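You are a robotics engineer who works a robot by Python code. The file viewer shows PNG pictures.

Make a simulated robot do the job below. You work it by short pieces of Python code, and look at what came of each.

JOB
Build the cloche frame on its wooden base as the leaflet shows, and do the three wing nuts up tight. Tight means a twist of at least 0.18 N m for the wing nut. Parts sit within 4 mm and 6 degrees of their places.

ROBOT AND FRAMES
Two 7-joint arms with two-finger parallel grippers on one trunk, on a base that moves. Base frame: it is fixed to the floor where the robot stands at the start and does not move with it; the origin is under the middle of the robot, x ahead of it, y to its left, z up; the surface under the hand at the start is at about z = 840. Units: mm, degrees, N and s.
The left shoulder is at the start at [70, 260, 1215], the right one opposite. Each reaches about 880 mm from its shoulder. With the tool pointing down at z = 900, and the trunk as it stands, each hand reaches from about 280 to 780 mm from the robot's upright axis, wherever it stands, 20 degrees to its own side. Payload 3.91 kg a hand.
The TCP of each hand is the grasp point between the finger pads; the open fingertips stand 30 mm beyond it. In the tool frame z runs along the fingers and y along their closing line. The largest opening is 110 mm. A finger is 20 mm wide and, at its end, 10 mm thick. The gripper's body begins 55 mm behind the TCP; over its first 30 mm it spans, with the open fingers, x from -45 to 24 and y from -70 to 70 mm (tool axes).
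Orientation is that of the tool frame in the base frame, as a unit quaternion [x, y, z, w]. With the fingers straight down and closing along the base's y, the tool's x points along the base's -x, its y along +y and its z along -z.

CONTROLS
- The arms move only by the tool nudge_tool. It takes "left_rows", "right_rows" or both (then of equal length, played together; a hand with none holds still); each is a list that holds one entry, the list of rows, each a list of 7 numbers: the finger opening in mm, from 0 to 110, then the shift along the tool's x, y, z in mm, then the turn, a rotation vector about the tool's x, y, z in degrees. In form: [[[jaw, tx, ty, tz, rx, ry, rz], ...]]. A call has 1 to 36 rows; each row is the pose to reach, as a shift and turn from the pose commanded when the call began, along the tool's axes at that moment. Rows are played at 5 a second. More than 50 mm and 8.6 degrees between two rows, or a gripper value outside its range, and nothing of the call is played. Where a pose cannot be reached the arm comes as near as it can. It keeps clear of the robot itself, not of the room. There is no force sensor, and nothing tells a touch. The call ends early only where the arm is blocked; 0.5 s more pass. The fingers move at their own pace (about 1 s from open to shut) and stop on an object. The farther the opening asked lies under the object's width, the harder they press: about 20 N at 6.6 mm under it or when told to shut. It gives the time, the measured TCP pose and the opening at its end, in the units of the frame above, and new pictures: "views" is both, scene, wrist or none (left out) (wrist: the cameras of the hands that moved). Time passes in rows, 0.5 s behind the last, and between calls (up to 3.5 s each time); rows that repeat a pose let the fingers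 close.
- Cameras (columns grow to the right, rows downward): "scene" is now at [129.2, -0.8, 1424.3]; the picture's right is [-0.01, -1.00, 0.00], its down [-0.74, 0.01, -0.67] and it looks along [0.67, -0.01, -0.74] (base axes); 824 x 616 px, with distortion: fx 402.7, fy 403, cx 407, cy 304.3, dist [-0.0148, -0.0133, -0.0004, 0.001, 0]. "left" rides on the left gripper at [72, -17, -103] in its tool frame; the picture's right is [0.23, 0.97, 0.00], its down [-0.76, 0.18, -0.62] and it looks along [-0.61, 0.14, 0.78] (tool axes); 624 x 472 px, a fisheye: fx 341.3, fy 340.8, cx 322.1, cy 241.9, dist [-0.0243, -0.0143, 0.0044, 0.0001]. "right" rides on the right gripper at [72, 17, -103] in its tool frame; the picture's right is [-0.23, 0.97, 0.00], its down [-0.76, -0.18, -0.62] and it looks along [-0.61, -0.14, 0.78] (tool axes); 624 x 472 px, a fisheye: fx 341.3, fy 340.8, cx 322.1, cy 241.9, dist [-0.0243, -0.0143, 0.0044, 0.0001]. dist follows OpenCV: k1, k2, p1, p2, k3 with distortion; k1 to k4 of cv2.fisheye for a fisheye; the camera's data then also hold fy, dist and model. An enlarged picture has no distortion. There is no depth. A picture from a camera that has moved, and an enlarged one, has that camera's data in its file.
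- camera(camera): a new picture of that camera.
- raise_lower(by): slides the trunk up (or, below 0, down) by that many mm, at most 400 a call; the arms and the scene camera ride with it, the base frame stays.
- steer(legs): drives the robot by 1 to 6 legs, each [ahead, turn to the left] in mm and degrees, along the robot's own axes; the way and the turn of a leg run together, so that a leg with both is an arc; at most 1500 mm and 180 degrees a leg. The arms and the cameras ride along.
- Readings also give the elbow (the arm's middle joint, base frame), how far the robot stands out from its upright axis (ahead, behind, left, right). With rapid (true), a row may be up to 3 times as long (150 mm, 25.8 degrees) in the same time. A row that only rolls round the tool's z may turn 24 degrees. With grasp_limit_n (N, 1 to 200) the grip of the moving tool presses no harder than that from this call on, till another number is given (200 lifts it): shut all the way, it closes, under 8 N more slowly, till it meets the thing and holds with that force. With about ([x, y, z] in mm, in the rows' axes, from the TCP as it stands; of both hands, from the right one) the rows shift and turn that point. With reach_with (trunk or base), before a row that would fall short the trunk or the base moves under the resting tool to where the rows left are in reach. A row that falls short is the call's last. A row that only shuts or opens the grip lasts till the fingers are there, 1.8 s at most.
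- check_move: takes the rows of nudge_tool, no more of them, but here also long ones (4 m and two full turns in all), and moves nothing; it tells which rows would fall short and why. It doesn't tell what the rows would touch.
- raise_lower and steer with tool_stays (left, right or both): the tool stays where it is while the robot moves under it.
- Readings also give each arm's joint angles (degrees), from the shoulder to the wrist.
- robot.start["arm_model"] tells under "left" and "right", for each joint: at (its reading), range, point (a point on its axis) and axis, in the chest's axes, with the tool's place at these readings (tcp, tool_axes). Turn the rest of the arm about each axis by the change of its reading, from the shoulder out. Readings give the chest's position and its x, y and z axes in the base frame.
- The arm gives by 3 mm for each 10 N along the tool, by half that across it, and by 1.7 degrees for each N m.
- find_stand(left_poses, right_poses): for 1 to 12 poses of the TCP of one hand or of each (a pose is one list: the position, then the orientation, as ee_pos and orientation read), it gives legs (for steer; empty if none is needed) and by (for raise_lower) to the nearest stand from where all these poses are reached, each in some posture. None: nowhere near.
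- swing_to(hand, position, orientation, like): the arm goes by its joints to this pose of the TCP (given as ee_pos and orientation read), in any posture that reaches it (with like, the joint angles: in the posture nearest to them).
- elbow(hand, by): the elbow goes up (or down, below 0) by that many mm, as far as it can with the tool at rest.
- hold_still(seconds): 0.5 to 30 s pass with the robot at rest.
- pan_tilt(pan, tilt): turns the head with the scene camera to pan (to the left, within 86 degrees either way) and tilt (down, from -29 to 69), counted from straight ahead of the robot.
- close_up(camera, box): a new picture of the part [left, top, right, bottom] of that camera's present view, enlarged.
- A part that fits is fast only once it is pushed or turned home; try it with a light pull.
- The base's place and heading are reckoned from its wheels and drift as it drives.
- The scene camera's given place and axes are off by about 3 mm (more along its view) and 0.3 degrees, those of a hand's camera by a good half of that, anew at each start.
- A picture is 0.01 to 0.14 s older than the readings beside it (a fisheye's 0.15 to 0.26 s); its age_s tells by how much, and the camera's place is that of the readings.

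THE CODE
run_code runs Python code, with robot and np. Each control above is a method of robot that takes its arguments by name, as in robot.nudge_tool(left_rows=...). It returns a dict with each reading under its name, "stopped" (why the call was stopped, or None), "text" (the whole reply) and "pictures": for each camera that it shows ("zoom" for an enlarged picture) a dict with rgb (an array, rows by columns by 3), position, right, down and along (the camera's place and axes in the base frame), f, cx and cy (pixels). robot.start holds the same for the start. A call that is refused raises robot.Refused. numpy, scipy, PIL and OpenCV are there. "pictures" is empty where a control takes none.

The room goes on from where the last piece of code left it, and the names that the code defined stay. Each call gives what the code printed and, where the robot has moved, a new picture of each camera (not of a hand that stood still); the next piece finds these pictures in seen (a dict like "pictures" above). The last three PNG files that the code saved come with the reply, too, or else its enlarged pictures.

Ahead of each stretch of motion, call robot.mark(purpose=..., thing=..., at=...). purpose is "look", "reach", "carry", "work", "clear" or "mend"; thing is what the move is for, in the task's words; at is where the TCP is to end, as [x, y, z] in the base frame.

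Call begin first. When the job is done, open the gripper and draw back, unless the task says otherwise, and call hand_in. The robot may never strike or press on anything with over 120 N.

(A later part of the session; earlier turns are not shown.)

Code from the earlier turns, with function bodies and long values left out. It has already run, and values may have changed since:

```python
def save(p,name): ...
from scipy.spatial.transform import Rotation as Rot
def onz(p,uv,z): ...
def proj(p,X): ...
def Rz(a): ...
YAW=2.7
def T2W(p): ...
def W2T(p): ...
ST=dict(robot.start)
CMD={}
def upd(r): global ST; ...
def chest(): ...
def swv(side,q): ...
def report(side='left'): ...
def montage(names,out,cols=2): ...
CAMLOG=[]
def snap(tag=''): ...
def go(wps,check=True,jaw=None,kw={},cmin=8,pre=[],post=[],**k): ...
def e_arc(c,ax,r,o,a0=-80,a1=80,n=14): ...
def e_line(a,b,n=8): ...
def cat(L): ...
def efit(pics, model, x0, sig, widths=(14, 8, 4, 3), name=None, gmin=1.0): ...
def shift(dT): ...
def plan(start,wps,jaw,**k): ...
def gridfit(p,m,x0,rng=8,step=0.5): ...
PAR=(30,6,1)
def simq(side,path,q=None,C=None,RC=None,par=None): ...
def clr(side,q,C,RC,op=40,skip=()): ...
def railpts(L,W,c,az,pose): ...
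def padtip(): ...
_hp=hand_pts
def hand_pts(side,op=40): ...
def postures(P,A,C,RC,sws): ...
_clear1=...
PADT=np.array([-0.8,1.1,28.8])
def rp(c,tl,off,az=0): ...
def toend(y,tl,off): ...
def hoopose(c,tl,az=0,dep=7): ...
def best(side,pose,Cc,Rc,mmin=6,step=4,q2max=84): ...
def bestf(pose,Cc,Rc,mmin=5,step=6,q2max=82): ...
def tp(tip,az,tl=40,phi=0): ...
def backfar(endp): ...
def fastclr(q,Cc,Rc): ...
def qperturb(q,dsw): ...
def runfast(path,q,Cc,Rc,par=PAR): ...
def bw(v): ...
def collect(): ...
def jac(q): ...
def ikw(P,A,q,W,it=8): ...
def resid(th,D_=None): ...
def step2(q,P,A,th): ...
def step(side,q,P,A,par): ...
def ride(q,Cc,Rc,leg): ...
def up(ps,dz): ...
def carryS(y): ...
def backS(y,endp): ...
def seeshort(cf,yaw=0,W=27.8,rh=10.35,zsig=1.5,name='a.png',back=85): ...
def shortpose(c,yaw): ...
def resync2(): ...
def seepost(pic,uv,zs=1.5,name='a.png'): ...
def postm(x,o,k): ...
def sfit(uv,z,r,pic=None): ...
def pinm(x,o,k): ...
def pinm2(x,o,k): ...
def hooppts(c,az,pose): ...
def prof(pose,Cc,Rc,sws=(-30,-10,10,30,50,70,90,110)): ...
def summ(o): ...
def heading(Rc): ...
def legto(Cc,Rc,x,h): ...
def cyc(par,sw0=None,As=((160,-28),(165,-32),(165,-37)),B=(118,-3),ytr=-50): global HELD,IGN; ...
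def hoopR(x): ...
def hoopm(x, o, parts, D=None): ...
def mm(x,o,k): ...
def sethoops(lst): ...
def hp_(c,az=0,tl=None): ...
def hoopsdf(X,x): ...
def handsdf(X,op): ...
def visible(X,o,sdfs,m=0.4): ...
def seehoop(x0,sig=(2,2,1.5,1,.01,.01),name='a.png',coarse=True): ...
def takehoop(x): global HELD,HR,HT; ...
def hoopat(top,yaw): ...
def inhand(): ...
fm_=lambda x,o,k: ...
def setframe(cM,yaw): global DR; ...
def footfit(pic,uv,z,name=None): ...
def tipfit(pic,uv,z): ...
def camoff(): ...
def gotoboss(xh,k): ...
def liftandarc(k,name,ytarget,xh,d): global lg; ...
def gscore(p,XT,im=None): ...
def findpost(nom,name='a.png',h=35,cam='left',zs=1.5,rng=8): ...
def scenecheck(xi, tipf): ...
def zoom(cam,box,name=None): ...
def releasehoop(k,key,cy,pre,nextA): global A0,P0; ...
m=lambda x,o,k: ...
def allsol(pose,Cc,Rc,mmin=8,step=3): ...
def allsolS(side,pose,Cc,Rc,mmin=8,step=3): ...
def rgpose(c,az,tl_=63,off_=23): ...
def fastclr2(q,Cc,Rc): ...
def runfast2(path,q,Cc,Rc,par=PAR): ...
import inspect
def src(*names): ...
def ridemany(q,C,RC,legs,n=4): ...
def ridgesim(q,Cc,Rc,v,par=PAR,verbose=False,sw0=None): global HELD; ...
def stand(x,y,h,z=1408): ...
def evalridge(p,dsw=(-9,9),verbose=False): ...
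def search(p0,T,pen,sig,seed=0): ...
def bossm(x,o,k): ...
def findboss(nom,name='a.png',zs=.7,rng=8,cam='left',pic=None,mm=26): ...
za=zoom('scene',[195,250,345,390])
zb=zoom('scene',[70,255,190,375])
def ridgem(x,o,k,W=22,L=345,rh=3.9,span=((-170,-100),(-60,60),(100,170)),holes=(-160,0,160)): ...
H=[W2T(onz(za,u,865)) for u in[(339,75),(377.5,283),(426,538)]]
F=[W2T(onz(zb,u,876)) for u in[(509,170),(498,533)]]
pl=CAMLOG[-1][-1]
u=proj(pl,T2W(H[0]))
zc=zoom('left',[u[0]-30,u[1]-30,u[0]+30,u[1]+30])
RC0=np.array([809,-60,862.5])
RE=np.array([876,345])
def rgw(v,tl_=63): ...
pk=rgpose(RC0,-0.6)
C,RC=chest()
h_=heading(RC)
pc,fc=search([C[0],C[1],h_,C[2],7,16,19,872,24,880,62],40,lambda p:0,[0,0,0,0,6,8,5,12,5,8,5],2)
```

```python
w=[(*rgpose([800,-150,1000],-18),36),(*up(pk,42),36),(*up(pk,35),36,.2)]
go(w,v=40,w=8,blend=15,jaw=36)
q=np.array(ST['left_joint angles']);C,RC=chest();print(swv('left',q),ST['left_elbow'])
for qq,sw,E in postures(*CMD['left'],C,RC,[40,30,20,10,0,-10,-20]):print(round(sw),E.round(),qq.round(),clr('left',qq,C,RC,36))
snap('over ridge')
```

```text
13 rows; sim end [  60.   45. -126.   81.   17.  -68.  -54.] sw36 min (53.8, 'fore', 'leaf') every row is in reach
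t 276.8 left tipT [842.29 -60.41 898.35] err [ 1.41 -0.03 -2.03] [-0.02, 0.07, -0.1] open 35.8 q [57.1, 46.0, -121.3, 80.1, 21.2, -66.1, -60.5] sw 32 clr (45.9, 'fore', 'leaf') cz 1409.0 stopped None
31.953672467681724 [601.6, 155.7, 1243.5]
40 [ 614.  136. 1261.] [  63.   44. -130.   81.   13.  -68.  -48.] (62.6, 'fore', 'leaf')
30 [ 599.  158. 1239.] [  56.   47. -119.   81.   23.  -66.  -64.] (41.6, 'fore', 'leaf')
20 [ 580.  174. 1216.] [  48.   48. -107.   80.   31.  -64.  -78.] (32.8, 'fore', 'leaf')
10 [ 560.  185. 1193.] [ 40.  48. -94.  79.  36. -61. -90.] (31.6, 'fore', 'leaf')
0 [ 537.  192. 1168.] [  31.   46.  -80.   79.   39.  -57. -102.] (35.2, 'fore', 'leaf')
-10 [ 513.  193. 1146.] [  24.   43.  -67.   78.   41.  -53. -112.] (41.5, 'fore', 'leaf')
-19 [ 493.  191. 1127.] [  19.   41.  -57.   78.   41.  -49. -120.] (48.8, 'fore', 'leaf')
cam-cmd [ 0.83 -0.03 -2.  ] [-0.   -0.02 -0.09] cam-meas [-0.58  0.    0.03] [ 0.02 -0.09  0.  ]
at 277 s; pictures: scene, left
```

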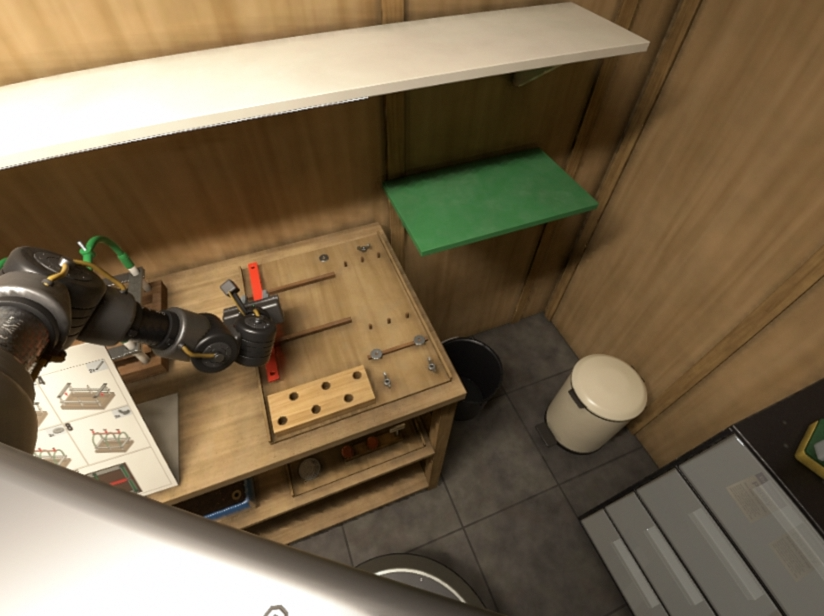

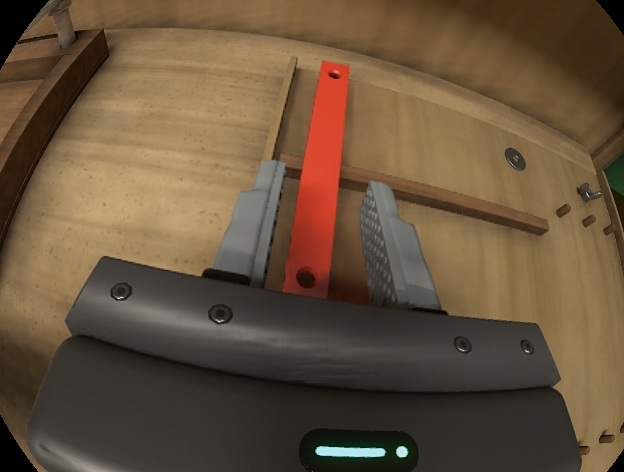

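```python
S_=robot.camera(camera='scene')['pictures']['scene'];print('leaflet corner',W2T(onz(S_,(101,340),1107+0)),W2T(onz(S_,(101,340),1103)))
def seeridge(c,yaw,sig=(3,3,3,1,.01),name='a.png',W=22,rh=5.2,pitch=0,coarse=True):
    p=CAMLOG[-1][-1];cw=T2W(np.array(c,float));dv=Rz(YAW+yaw)@[1,0,0];u0=proj(p,cw);u1=proj(p,cw+160*dv)
    z0=zoom('left',[u0[0]-42,u0[1]-56,u0[0]+42,u0[1]+28]);z1=zoom('left',[u1[0]-35,max(0,u1[1]-22),u1[0]+35,u1[1]+48])
    def m(x,o,k):
        X,T=ridgem(x,o,k,W=W,rh=rh,span=[((-6,22),),((110,168),)][k],holes=[(0,),(160,)][k]);return X,T
    x=np.array([*cw,YAW+yaw,pitch])
    if coarse:x=gridfit(z0,lambda x,o,k:m(x,o,0),x,6,.33)
    o=np.array(p['position'])
    for wd in((14,8,4),(4,3)):
        ms=[visible(m(x,o,k)[0],o,[lambda Q:handsdf(Q,ST['left_opening'])]) for k in(0,1)]
        x=efit([z0,z1],lambda x,o,k:tuple(v[ms[k]] for v in m(x,o,k)),x,sig,widths=wd,name='f%d.png')
    montage(['f0.png','f1.png'],name);print('ridge top centre',W2T(x[:3]),'yaw %.2f pitch %.2f'%(x[3]-YAW,x[4]));return x
xr=seeridge([809,-59,865],-0.6)
pl=CAMLOG[-1][-1];zr=zoom('left',[245,45,365,185]);save(zr,'b.png')
```

```text
leaflet corner [ 646.85  143.6  1107.  ] [ 650.58  146.09 1103.  ]
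  fit n 45 med 0.49 inl 0.67 sd [0.08 0.02 0.1  0.01 0.01]
  fit n 46 med 0.38 inl 0.74 sd [0.06 0.02 0.09 0.01 0.01]
ridge top centre [807.03 -62.66 865.28] yaw -0.81 pitch 0.00
at 277 s; pictures: f1.png, a.png, b.png
```

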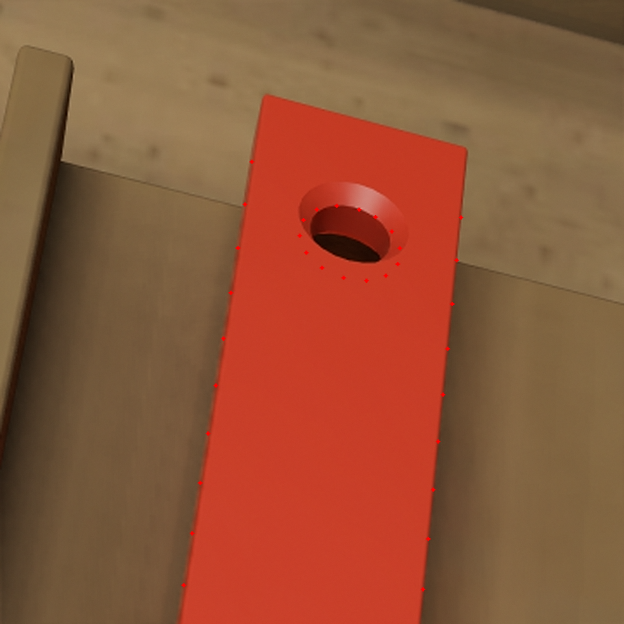

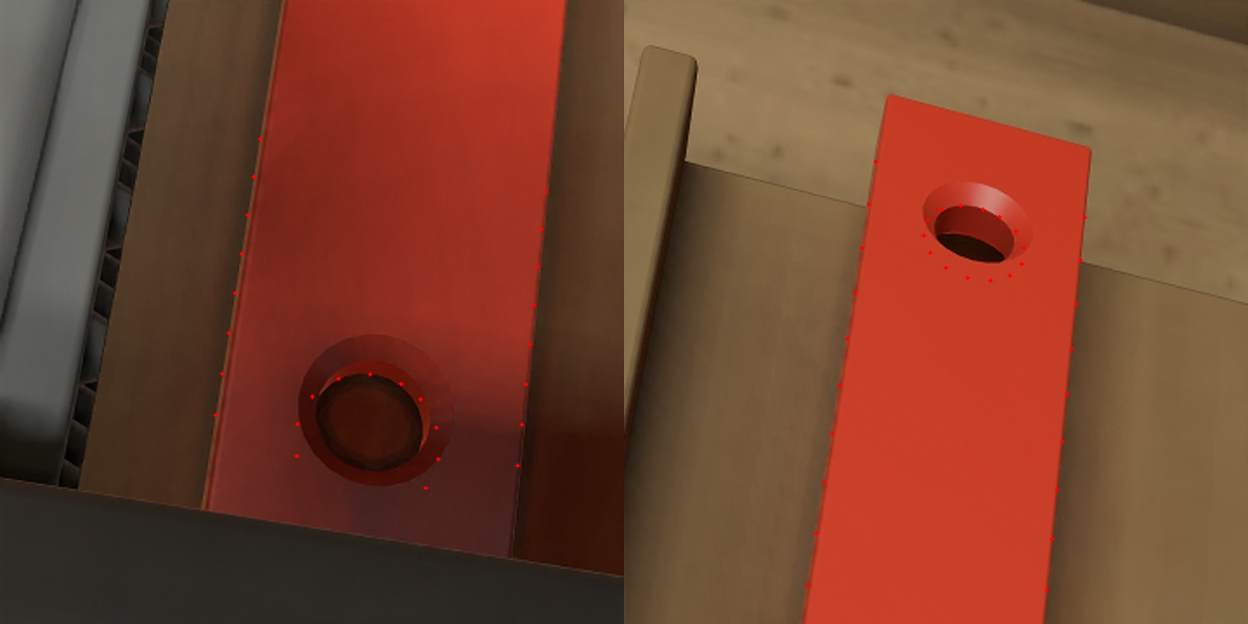

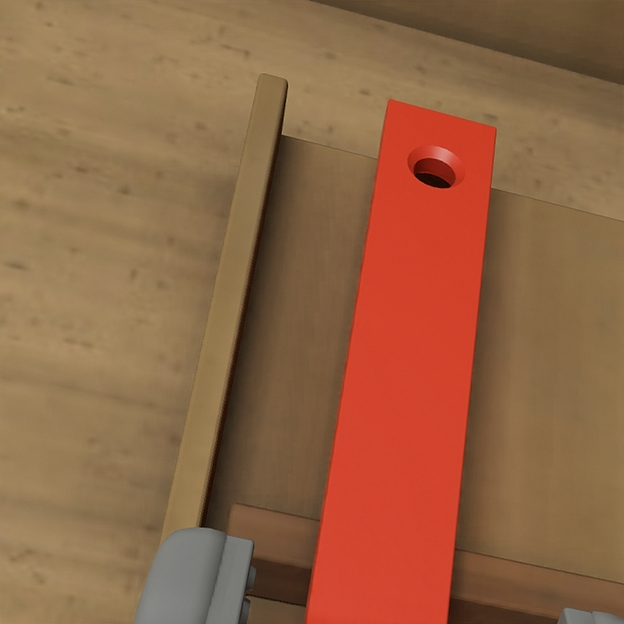

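```python
RG=dict(W=22,ro=5.6,ri=4.05,dz=1.6,end=172)
def rgR(x):return Rz(x[3])@Rot.from_euler('y',x[4],degrees=True).as_matrix()@Rot.from_euler('x',x[5],degrees=True).as_matrix()
def rgm(x,o,k,G=None):
    G=G or RG;R=rgR(x);f=lambda a,b,c=0:x[:3]+R@[a,b,c];h=(0,160)[k];a,b=((-8,22),(120,168))[k];n=R[:,2]
    L=[e_line(f(a,s*G['W']/2),f(b,s*G['W']/2),10) for s in(-1,1)]+[e_arc(f(h,0),n,G['ro'],o,-180,165,22),e_arc(f(h,0,-G['dz']),n,G['ri'],o,110,250,9)]
    if k:L.append(e_line(f(G['end'],-9),f(G['end'],9),8))
    return cat(L)
def ridgepics(x):
    p=CAMLOG[-1][-1];u0=proj(p,x[:3]);u1=proj(p,x[:3]+160*rgR(x)[:,0])
    return [zoom('left',[u0[0]-42,u0[1]-56,u0[0]+42,u0[1]+28]),zoom('left',[u1[0]-35,max(0,u1[1]-22),u1[0]+35,u1[1]+48])]
zs=ridgepics(np.r_[T2W([809,-59,865]),YAW-0.6,0,0])
c0=onz(zs[0],(376,410),865);c1=onz(zs[1],(353,222),865);print(W2T(c0),W2T(c1),np.linalg.norm(c1-c0))
x=np.r_[c0,np.degrees(np.arctan2(*(c1-c0)[1::-1])),0,0,22,5.6,4.05,1.6,172]
x=efit(zs,lambda x,o,k:rgm(x,o,k,dict(zip(RG,x[6:]))),x,[2,2,3,1,.05,.01,.5,.5,.5,.5,3],widths=(10,6,4,3),name='f%d.png');montage(['f0.png','f1.png'],'a.png');print(W2T(x[:3]),x[3]-YAW,x[4:])
for u in[(288,82),(202,527),(258,76)]:print([W2T(onz(zr,u,z)).round(1) for z in(858,862)])
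for u in[(281,134),(212,520)]:print(W2T(onz(zr,u,850)))
```

```text
[809.67 -63.05 865.  ] [970.46 -65.06 865.  ] 160.79868374488936
  fit n 101 med 0.38 inl 0.97 sd [0.06 0.02 0.18 0.01 0.05 0.01 0.03 0.01 0.04 0.06 3.  ]
[809.5  -62.92 865.81] -0.7087893704250041 [  0.    -0.    21.93   5.64   4.18   1.53 172.  ]
[array([993.5, -34.5, 858. ]), array([987.8, -34.7, 862. ])]
[array([881.9, -34.4, 858. ]), array([878.9, -34.6, 862. ])]
[array([993. , -28.5, 858. ]), array([987.2, -28.8, 862. ])]
[988.77 -34.69 850.  ]
[889.85 -35.49 850.  ]
at 277 s; pictures: f0.png, f1.png, a.png
```

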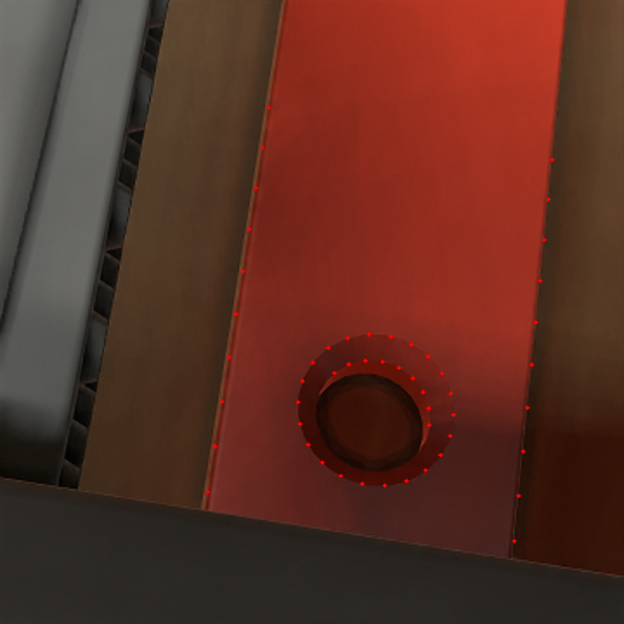

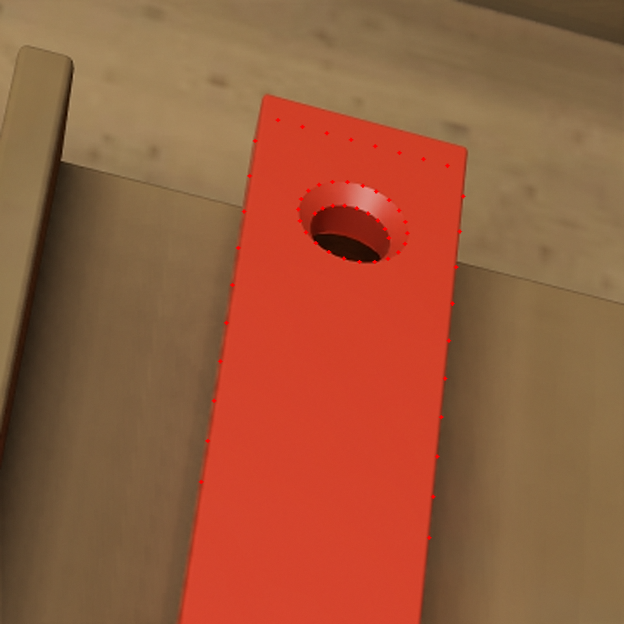

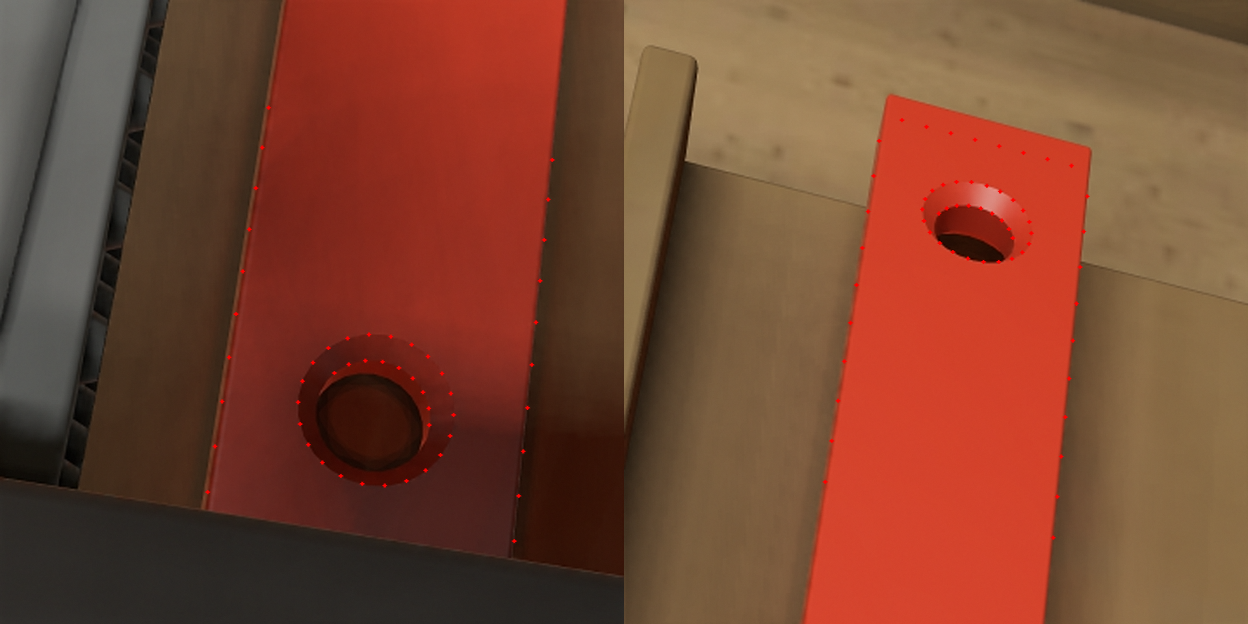

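```python
RG.update(W=21.95,ro=5.64,ri=4.18,dz=1.53,end=176);xr=x[:6].copy()
r=upd(robot.elbow(hand='left',by=-92));report('left');print(ST['left_elbow']);snap('over ridge, elbow low')
def seeridge(x0,sig=(2,2,2,1,.05,.01),name='a.png',coarse=True):
    x=np.array(x0,float);zs=ridgepics(x);o=np.array(zs[0]['position'])
    if coarse:x=gridfit(zs[0],lambda x,o,k:rgm(x,o,0),x,3,.25)
    for wd in((8,5,4),(4,3)):
        ms=[visible(rgm(x,o,k)[0],o,[lambda Q:handsdf(Q,ST['left_opening'])]) for k in(0,1)]
        x=efit(zs,lambda x,o,k:tuple(v[ms[k]] for v in rgm(x,o,k)),x,sig,widths=wd,name='f%d.png')
    montage(['f0.png','f1.png'],name);print('ridge top centre',W2T(x[:3]),'yaw %.2f pitch %.2f roll %.2f'%(x[3]-YAW,x[4],x[5]));return x
xr=seeridge(xr);print(padtip())
```

```text
t 278.4 left tipT [842.23 -59.51 898.25] err [ 1.35  0.87 -2.13] [-0.02, 0.07, -0.1] open 35.8 q [27.6, 44.8, -73.6, 78.0, 39.3, -54.4, -106.5] sw -5 clr (35.5, 'fore', 'leaf') cz 1407.8 stopped None
[530.3, 192.9, 1154.7]
cam-cmd [ 1.93  0.66 -0.86] [ 0.1   0.11 -0.06] cam-meas [ 0.58 -0.21  1.27] [0.12 0.04 0.04]
  fit n 103 med 0.43 inl 0.84 sd [0.06 0.02 0.15 0.01 0.04 0.01]
  fit n 98 med 0.36 inl 0.89 sd [0.06 0.02 0.15 0.01 0.04 0.01]
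ridge top centre [810.1  -62.78 867.41] yaw -0.72 pitch -0.01 roll 0.00
[841.36 -60.76 899.33]
at 278 s; pictures: scene, f0.png, f1.png, a.png
```

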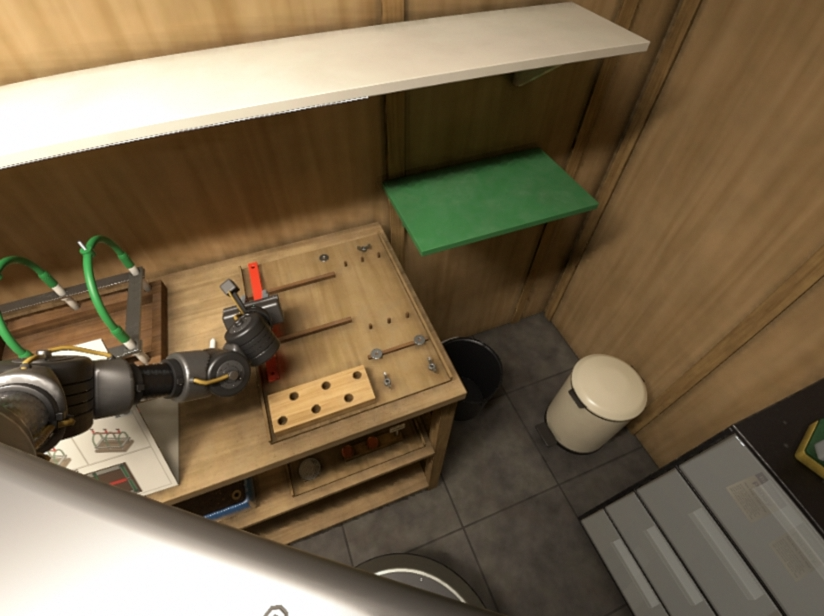

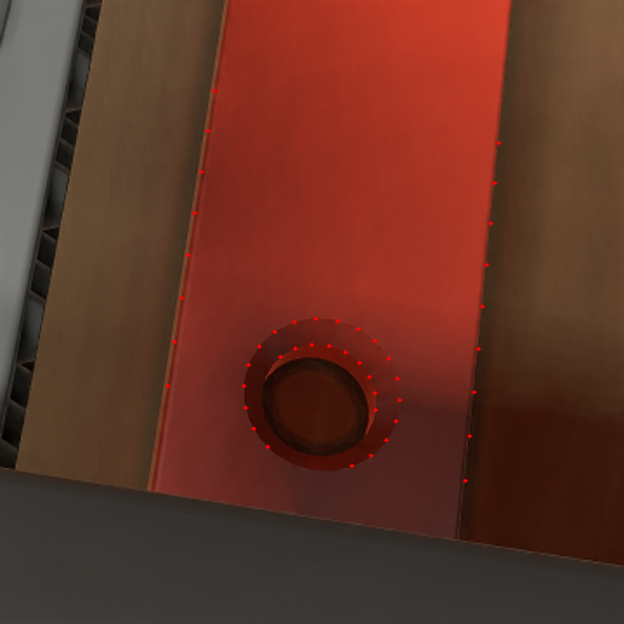

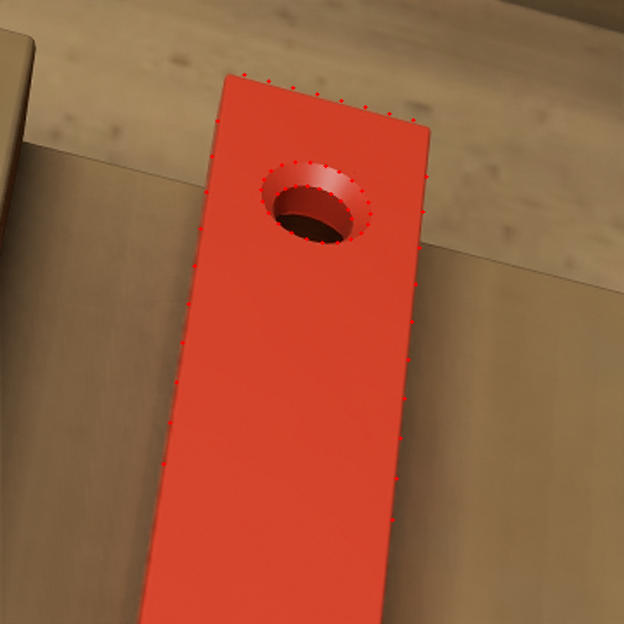

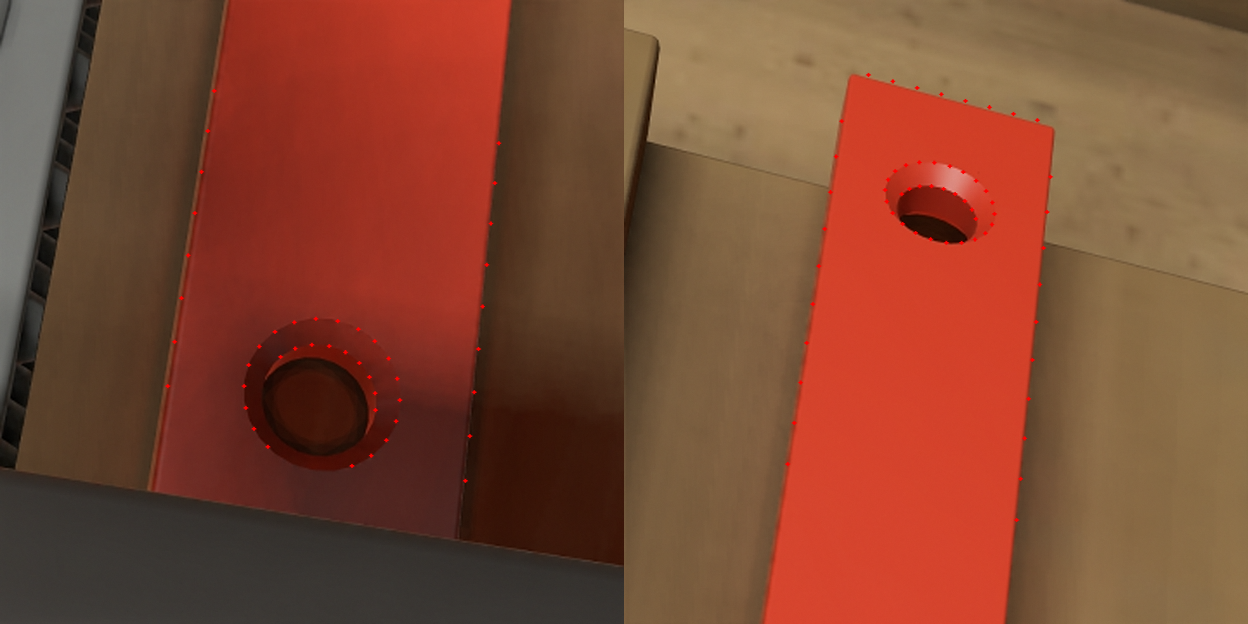

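```python
RG['end']=175
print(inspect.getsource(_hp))
c_=W2T(xr[:3])-[0,0,3]-camoff()
pk=rgpose(c_,xr[3]-YAW);P,A=pk
print('pad tip would be',W2T(P+A@PADT)+camoff()-(W2T(xr[:3])-[0,0,3]))
for k,v in hand_pts('left',22).items():
    X=W2T(v@A.T+P)-c_;m=np.abs(X[:,1])<13;print(k,X[:,2].min().round(1),X[m][np.argmin(X[m,2])] if m.any() else None)
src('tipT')
```

```text
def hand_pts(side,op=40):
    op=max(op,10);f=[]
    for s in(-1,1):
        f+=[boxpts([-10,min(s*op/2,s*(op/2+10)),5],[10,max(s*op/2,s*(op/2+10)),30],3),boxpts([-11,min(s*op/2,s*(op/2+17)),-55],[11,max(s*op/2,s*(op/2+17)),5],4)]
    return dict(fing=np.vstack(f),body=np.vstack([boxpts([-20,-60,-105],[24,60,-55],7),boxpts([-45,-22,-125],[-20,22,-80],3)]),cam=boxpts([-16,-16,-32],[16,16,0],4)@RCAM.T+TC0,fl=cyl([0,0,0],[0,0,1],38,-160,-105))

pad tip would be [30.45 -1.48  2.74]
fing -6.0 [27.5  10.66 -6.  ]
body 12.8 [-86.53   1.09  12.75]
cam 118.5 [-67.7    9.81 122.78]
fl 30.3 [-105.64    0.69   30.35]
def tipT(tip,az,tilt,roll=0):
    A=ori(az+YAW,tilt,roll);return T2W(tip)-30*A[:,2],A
at 278 s; pictures: none, as the robot has not moved
```

```python
pk=rgpose(c_+[0,1.1,0],xr[3]-YAW)
w=[(*up(pk,16),30),(*up(pk,4),30,.6),(*pk,30,.15)]
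go(w,v=18,blend=4,jaw=30,cmin=5);snap('astride ridge');xr=seeridge(xr)
P,A=CAMLOG[-1][1:3];print('pad tip - ridge mid',(P+A@PADT-(xr[:3]-[0,0,3]))@Rz(xr[3]))
```

```text
6 rows; sim end [  27.   41.  -74.   71.   40.  -51. -104.] sw-6 min (36.0, 'body', 'table') every row is in reach
t 279.7 left tipT [841.29 -62.37 868.55] err [1.24 0.36 0.4 ] [-0.02, 0.07, 0.02] open 29.6 q [26.9, 41.1, -74.3, 70.6, 38.9, -50.6, -103.9] sw -6 clr (34.4, 'body', 'table') cz 1407.8 stopped None
cam-cmd [ 0.34 -0.17 -0.45] [ 0.11  0.12 -0.05] cam-meas [-0.9  -0.54 -0.85] [ 0.13  0.05 -0.07]
  fit n 93 med 0.45 inl 0.71 sd [0.07 0.02 0.15 0.01 0.04 0.01]
  fit n 107 med 0.42 inl 0.86 sd [0.06 0.01 0.13 0.01 0.03 0.01]
ridge top centre [810.38 -63.47 865.32] yaw -0.79 pitch -0.04 roll 0.00
pad tip - ridge mid [28.56 -0.13  5.19]
at 280 s; pictures: scene, left, f0.png, f1.png, a.png
```

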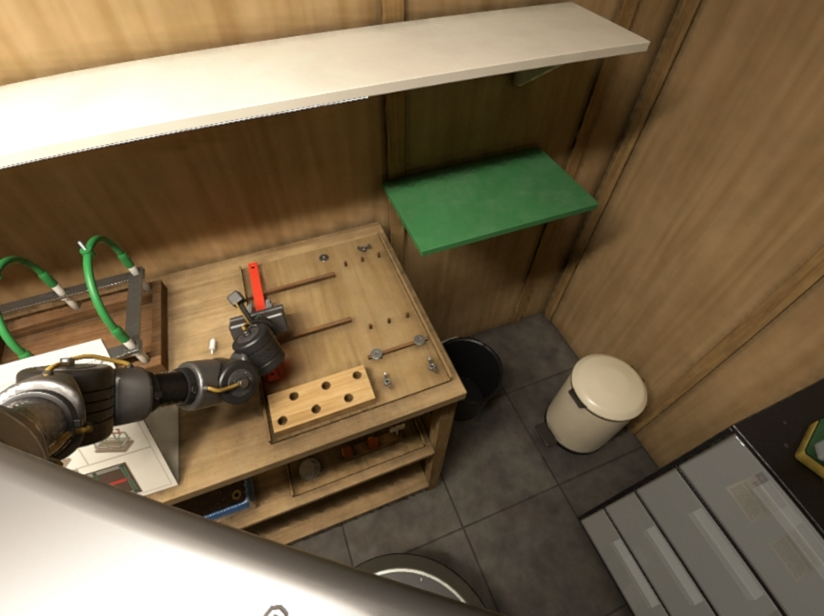

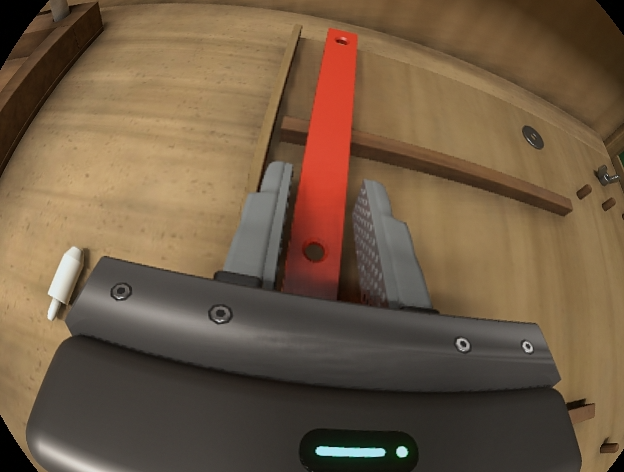

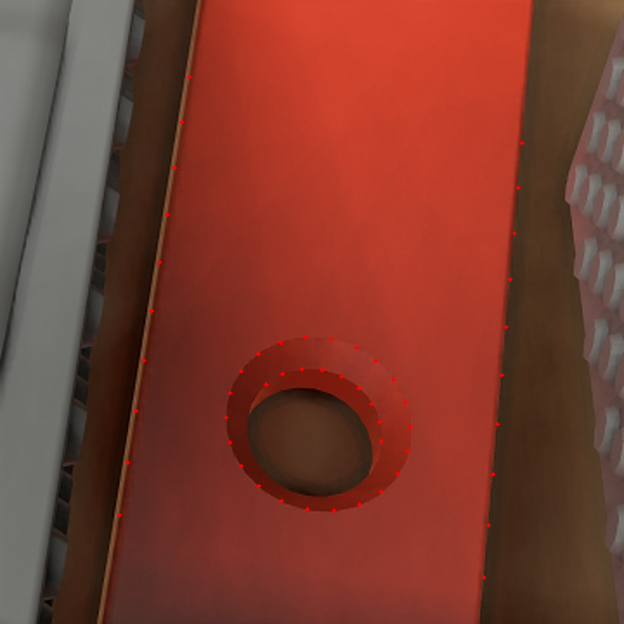

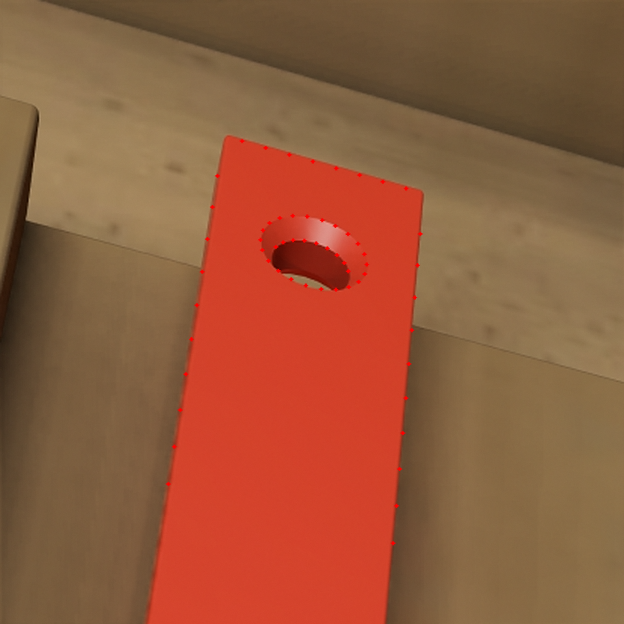

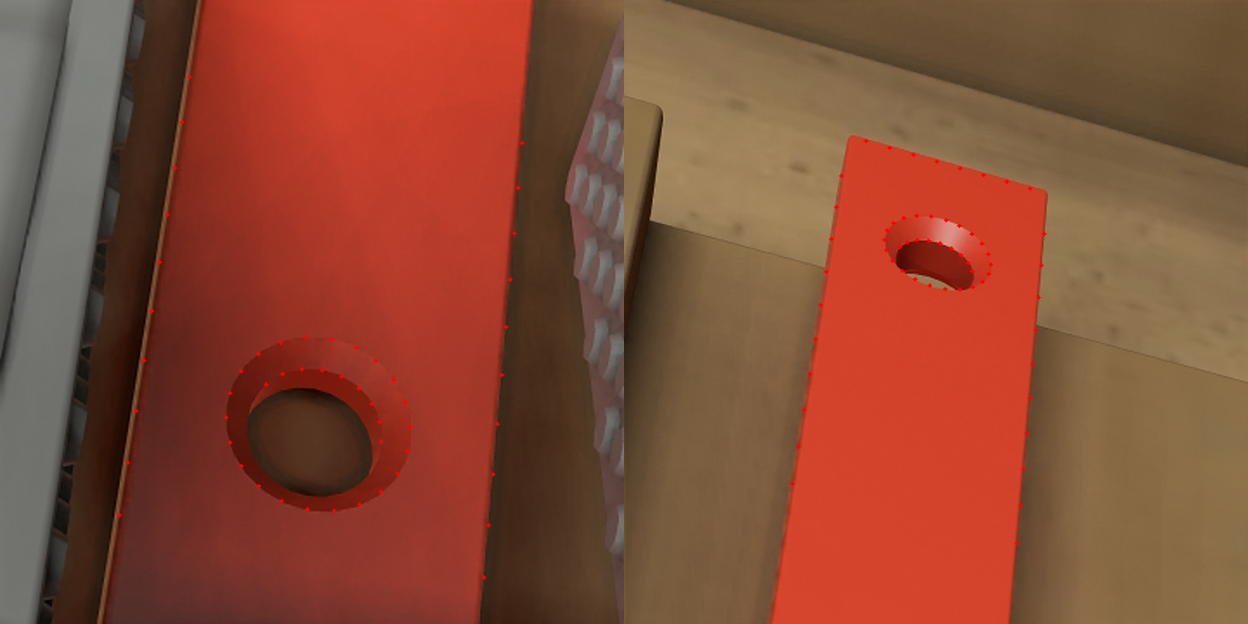

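```python
P1=shift([0,0,-2.2])
go([(*P1,30)],v=7,cmin=0,post=[0],n=1);snap('ridge gripped');xr=seeridge(xr,sig=(1,1,2,1,.3,.01),name='b.png',coarse=False)
P,A=CAMLOG[-1][1:3];print('pad tip - ridge mid',(P+A@PADT-(xr[:3]-[0,0,3]))@Rz(xr[3]))
RT=A.T@(xr[:3]-P);RR=A.T@rgR(xr);HELD=railpts(350,22,W2T(xr[:3])-[0,0,3],xr[3]-YAW,(P,A))
def ridgehand():
    P,A=CAMLOG[-1][1:3];e=Rot.from_matrix(A@RR).as_euler('ZYX',degrees=True);return np.r_[P+A@RT,e]
robot.mark(purpose='carry',thing='red ridge',at=rgpose([*RE,1105],89.4)[0].round().tolist())
go([(*shift([0,0,36]),0),(*shift([0,0,40]),0,.2)],v=20,cmin=5);snap('ridge lifted');xi=ridgehand();xr=seeridge(xi,sig=(1,1,2,1,2,.01),coarse=False);print(W2T(xi[:3]),xi[3:]-[YAW,0,0])
```

```text
2 rows; sim end [  27.   41.  -75.   71.   40.  -51. -104.] sw-6 min (33.9, 'body', 'table') every row is in reach
t 280.4 left tipT [841.43 -62.48 867.93] err [1.43 0.25 2.1 ] [-0.02, 0.33, 0.02] open 21.4 q [26.8, 41.0, -74.0, 70.5, 38.4, -50.5, -103.7] sw -6 clr (33.8, 'body', 'table') cz 1407.9 stopped None
cam-cmd [0.28 0.89 0.4 ] [ 0.02  0.29 -0.02] cam-meas [-1.15  0.64 -1.7 ] [ 0.05 -0.04 -0.04]
  fit n 72 med 0.55 inl 0.60 sd [0.15 0.06 0.34 0.02 0.09 0.01]
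  fit n 69 med 0.50 inl 0.71 sd [0.15 0.06 0.34 0.02 0.09 0.01]
ridge top centre [811.16 -63.94 863.44] yaw -0.35 pitch -0.62 roll -0.00
pad tip - ridge mid [27.66  1.18  5.65]
5 rows; sim end [  28.   45.  -74.   80.   41.  -56. -108.] sw-5 min (37.3, 'fore', 'leaf') every row is in reach
t 281.8 left tipT [842.29 -61.96 906.6 ] err [2.26 0.72 0.7 ] [0.08, 0.17, 0.08] open 21.3 q [28.0, 45.3, -73.7, 79.5, 39.8, -55.6, -107.3] sw -5 clr (35.7, 'fore', 'leaf') cz 1407.8 stopped None
cam-cmd [ 1.61  0.62 -0.62] [ 0.01  0.11 -0.  ] cam-meas [-0.65 -0.09 -1.32] [-0.06 -0.06 -0.09]
  fit n 72 med 0.59 inl 0.71 sd [0.14 0.05 0.32 0.02 0.08 0.01]
  fit n 67 med 0.52 inl 0.79 sd [0.14 0.05 0.33 0.02 0.09 0.01]
ridge top centre [813.22 -64.46 900.65] yaw -0.27 pitch -1.34 roll -0.02
[812.54 -64.21 902.41] [-0.33 -0.79 -0.02]
at 282 s; pictures: scene, left, f0.png, f1.png, a.png
```

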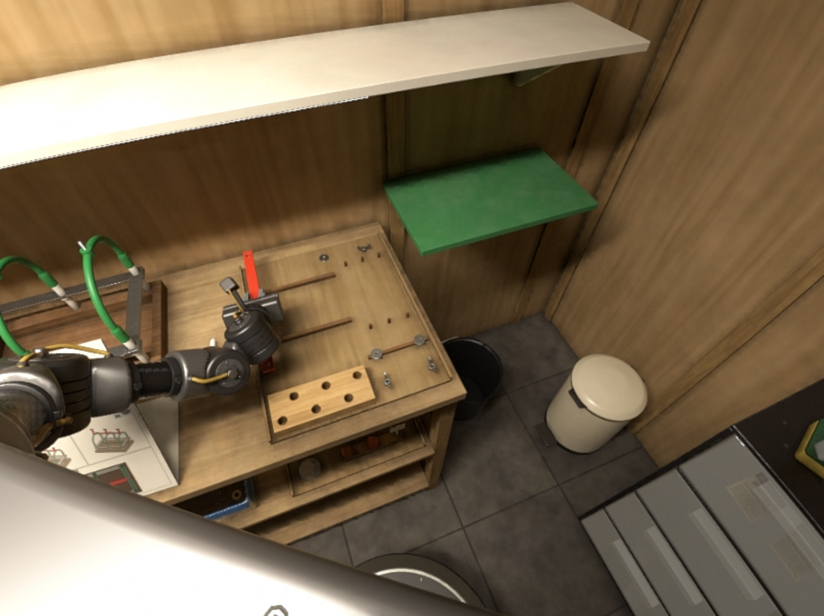

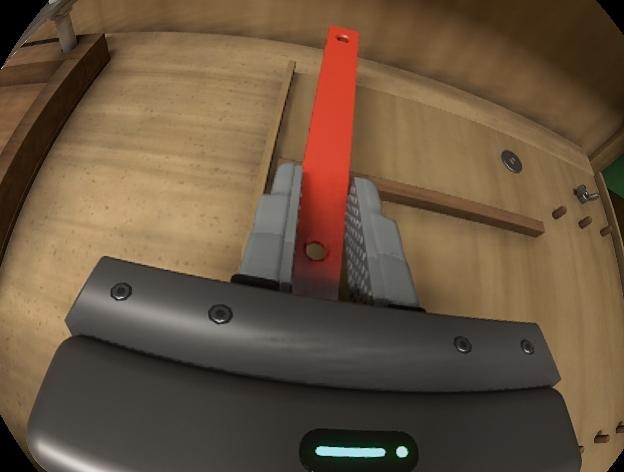

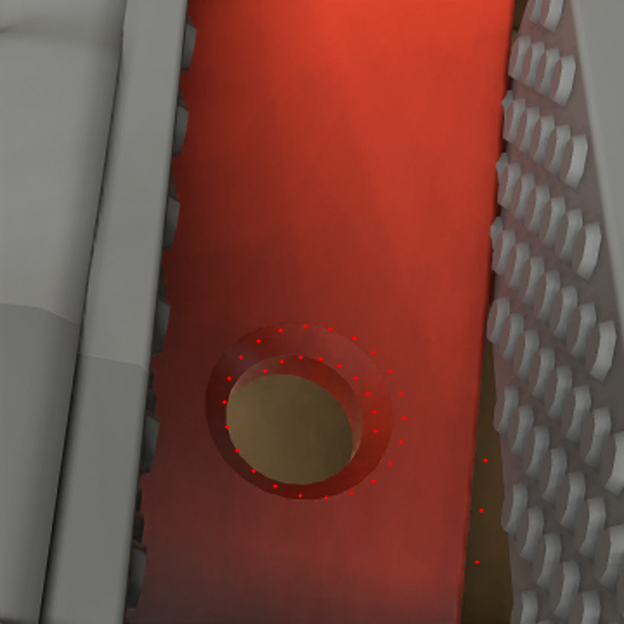

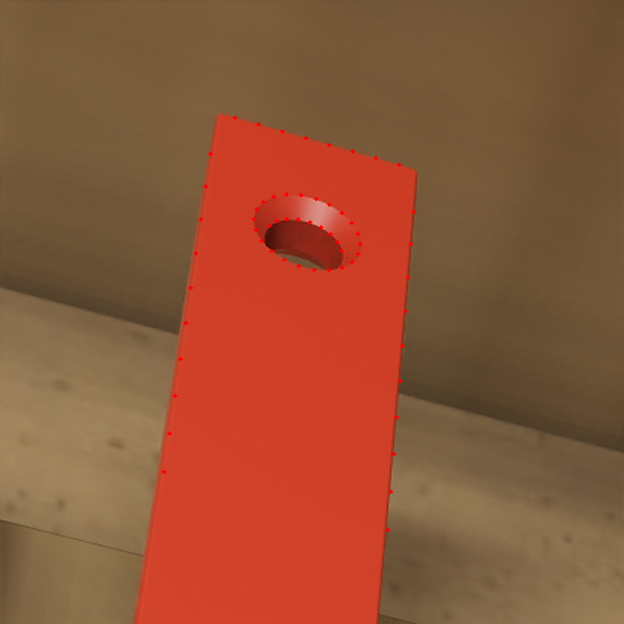

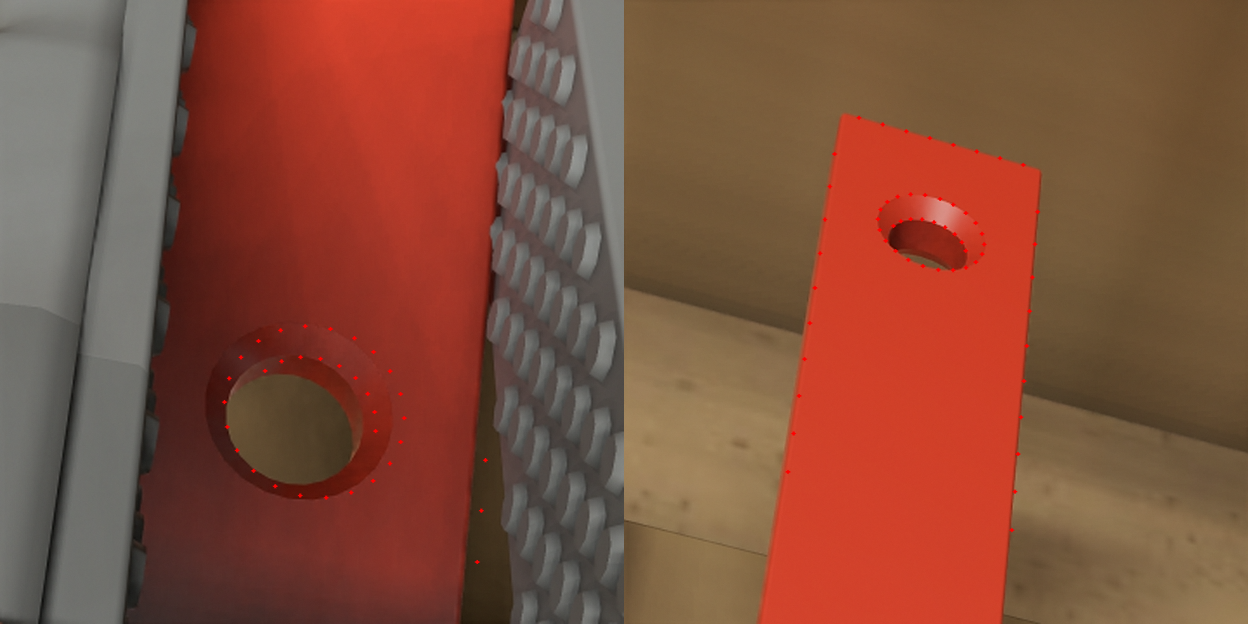

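```python
zs=ridgepics(xi);P,A=CAMLOG[-1][1:3]
zt=(P+A@PADT)[2]-3.0+3
c0=onz(zs[0],(298,411),zt);x0=np.r_[c0,YAW-0.8,0,0]
xr=seeridge(x0,sig=(1,1,2,1,2,.01),coarse=False);print('pad tip - ridge mid',(P+A@PADT-(xr[:3]-[0,0,3]))@Rz(xr[3]))
xr=seeridge(xr,sig=(1,1,2,1,2,.01),coarse=False);print('pad tip - ridge mid',(P+A@PADT-(xr[:3]-[0,0,3]))@Rz(xr[3]))
print('tool az,lean',np.degrees(np.arctan2(A[1,2],A[0,2]))-YAW,np.degrees(np.arccos(-A[2,2])))
```

```text
fit n 94 med 0.40 inl 0.79 sd [0.1  0.03 0.22 0.01 0.06 0.01]
  fit n 93 med 0.34 inl 0.83 sd [0.1  0.03 0.22 0.01 0.06 0.01]
ridge top centre [811.03 -62.78 905.41] yaw -0.77 pitch -0.09 roll -0.00
pad tip - ridge mid [29.17 -0.02  2.74]
  fit n 94 med 0.35 inl 0.82 sd [0.1  0.03 0.22 0.01 0.06 0.01]
  fit n 93 med 0.36 inl 0.86 sd [0.1  0.03 0.22 0.01 0.06 0.01]
ridge top centre [811.04 -62.78 905.39] yaw -0.78 pitch -0.09 roll -0.00
pad tip - ridge mid [29.16 -0.01  2.75]
tool az,lean -0.7122967852080306 62.88666036591867
at 282 s; pictures: f0.png, f1.png, a.png
```

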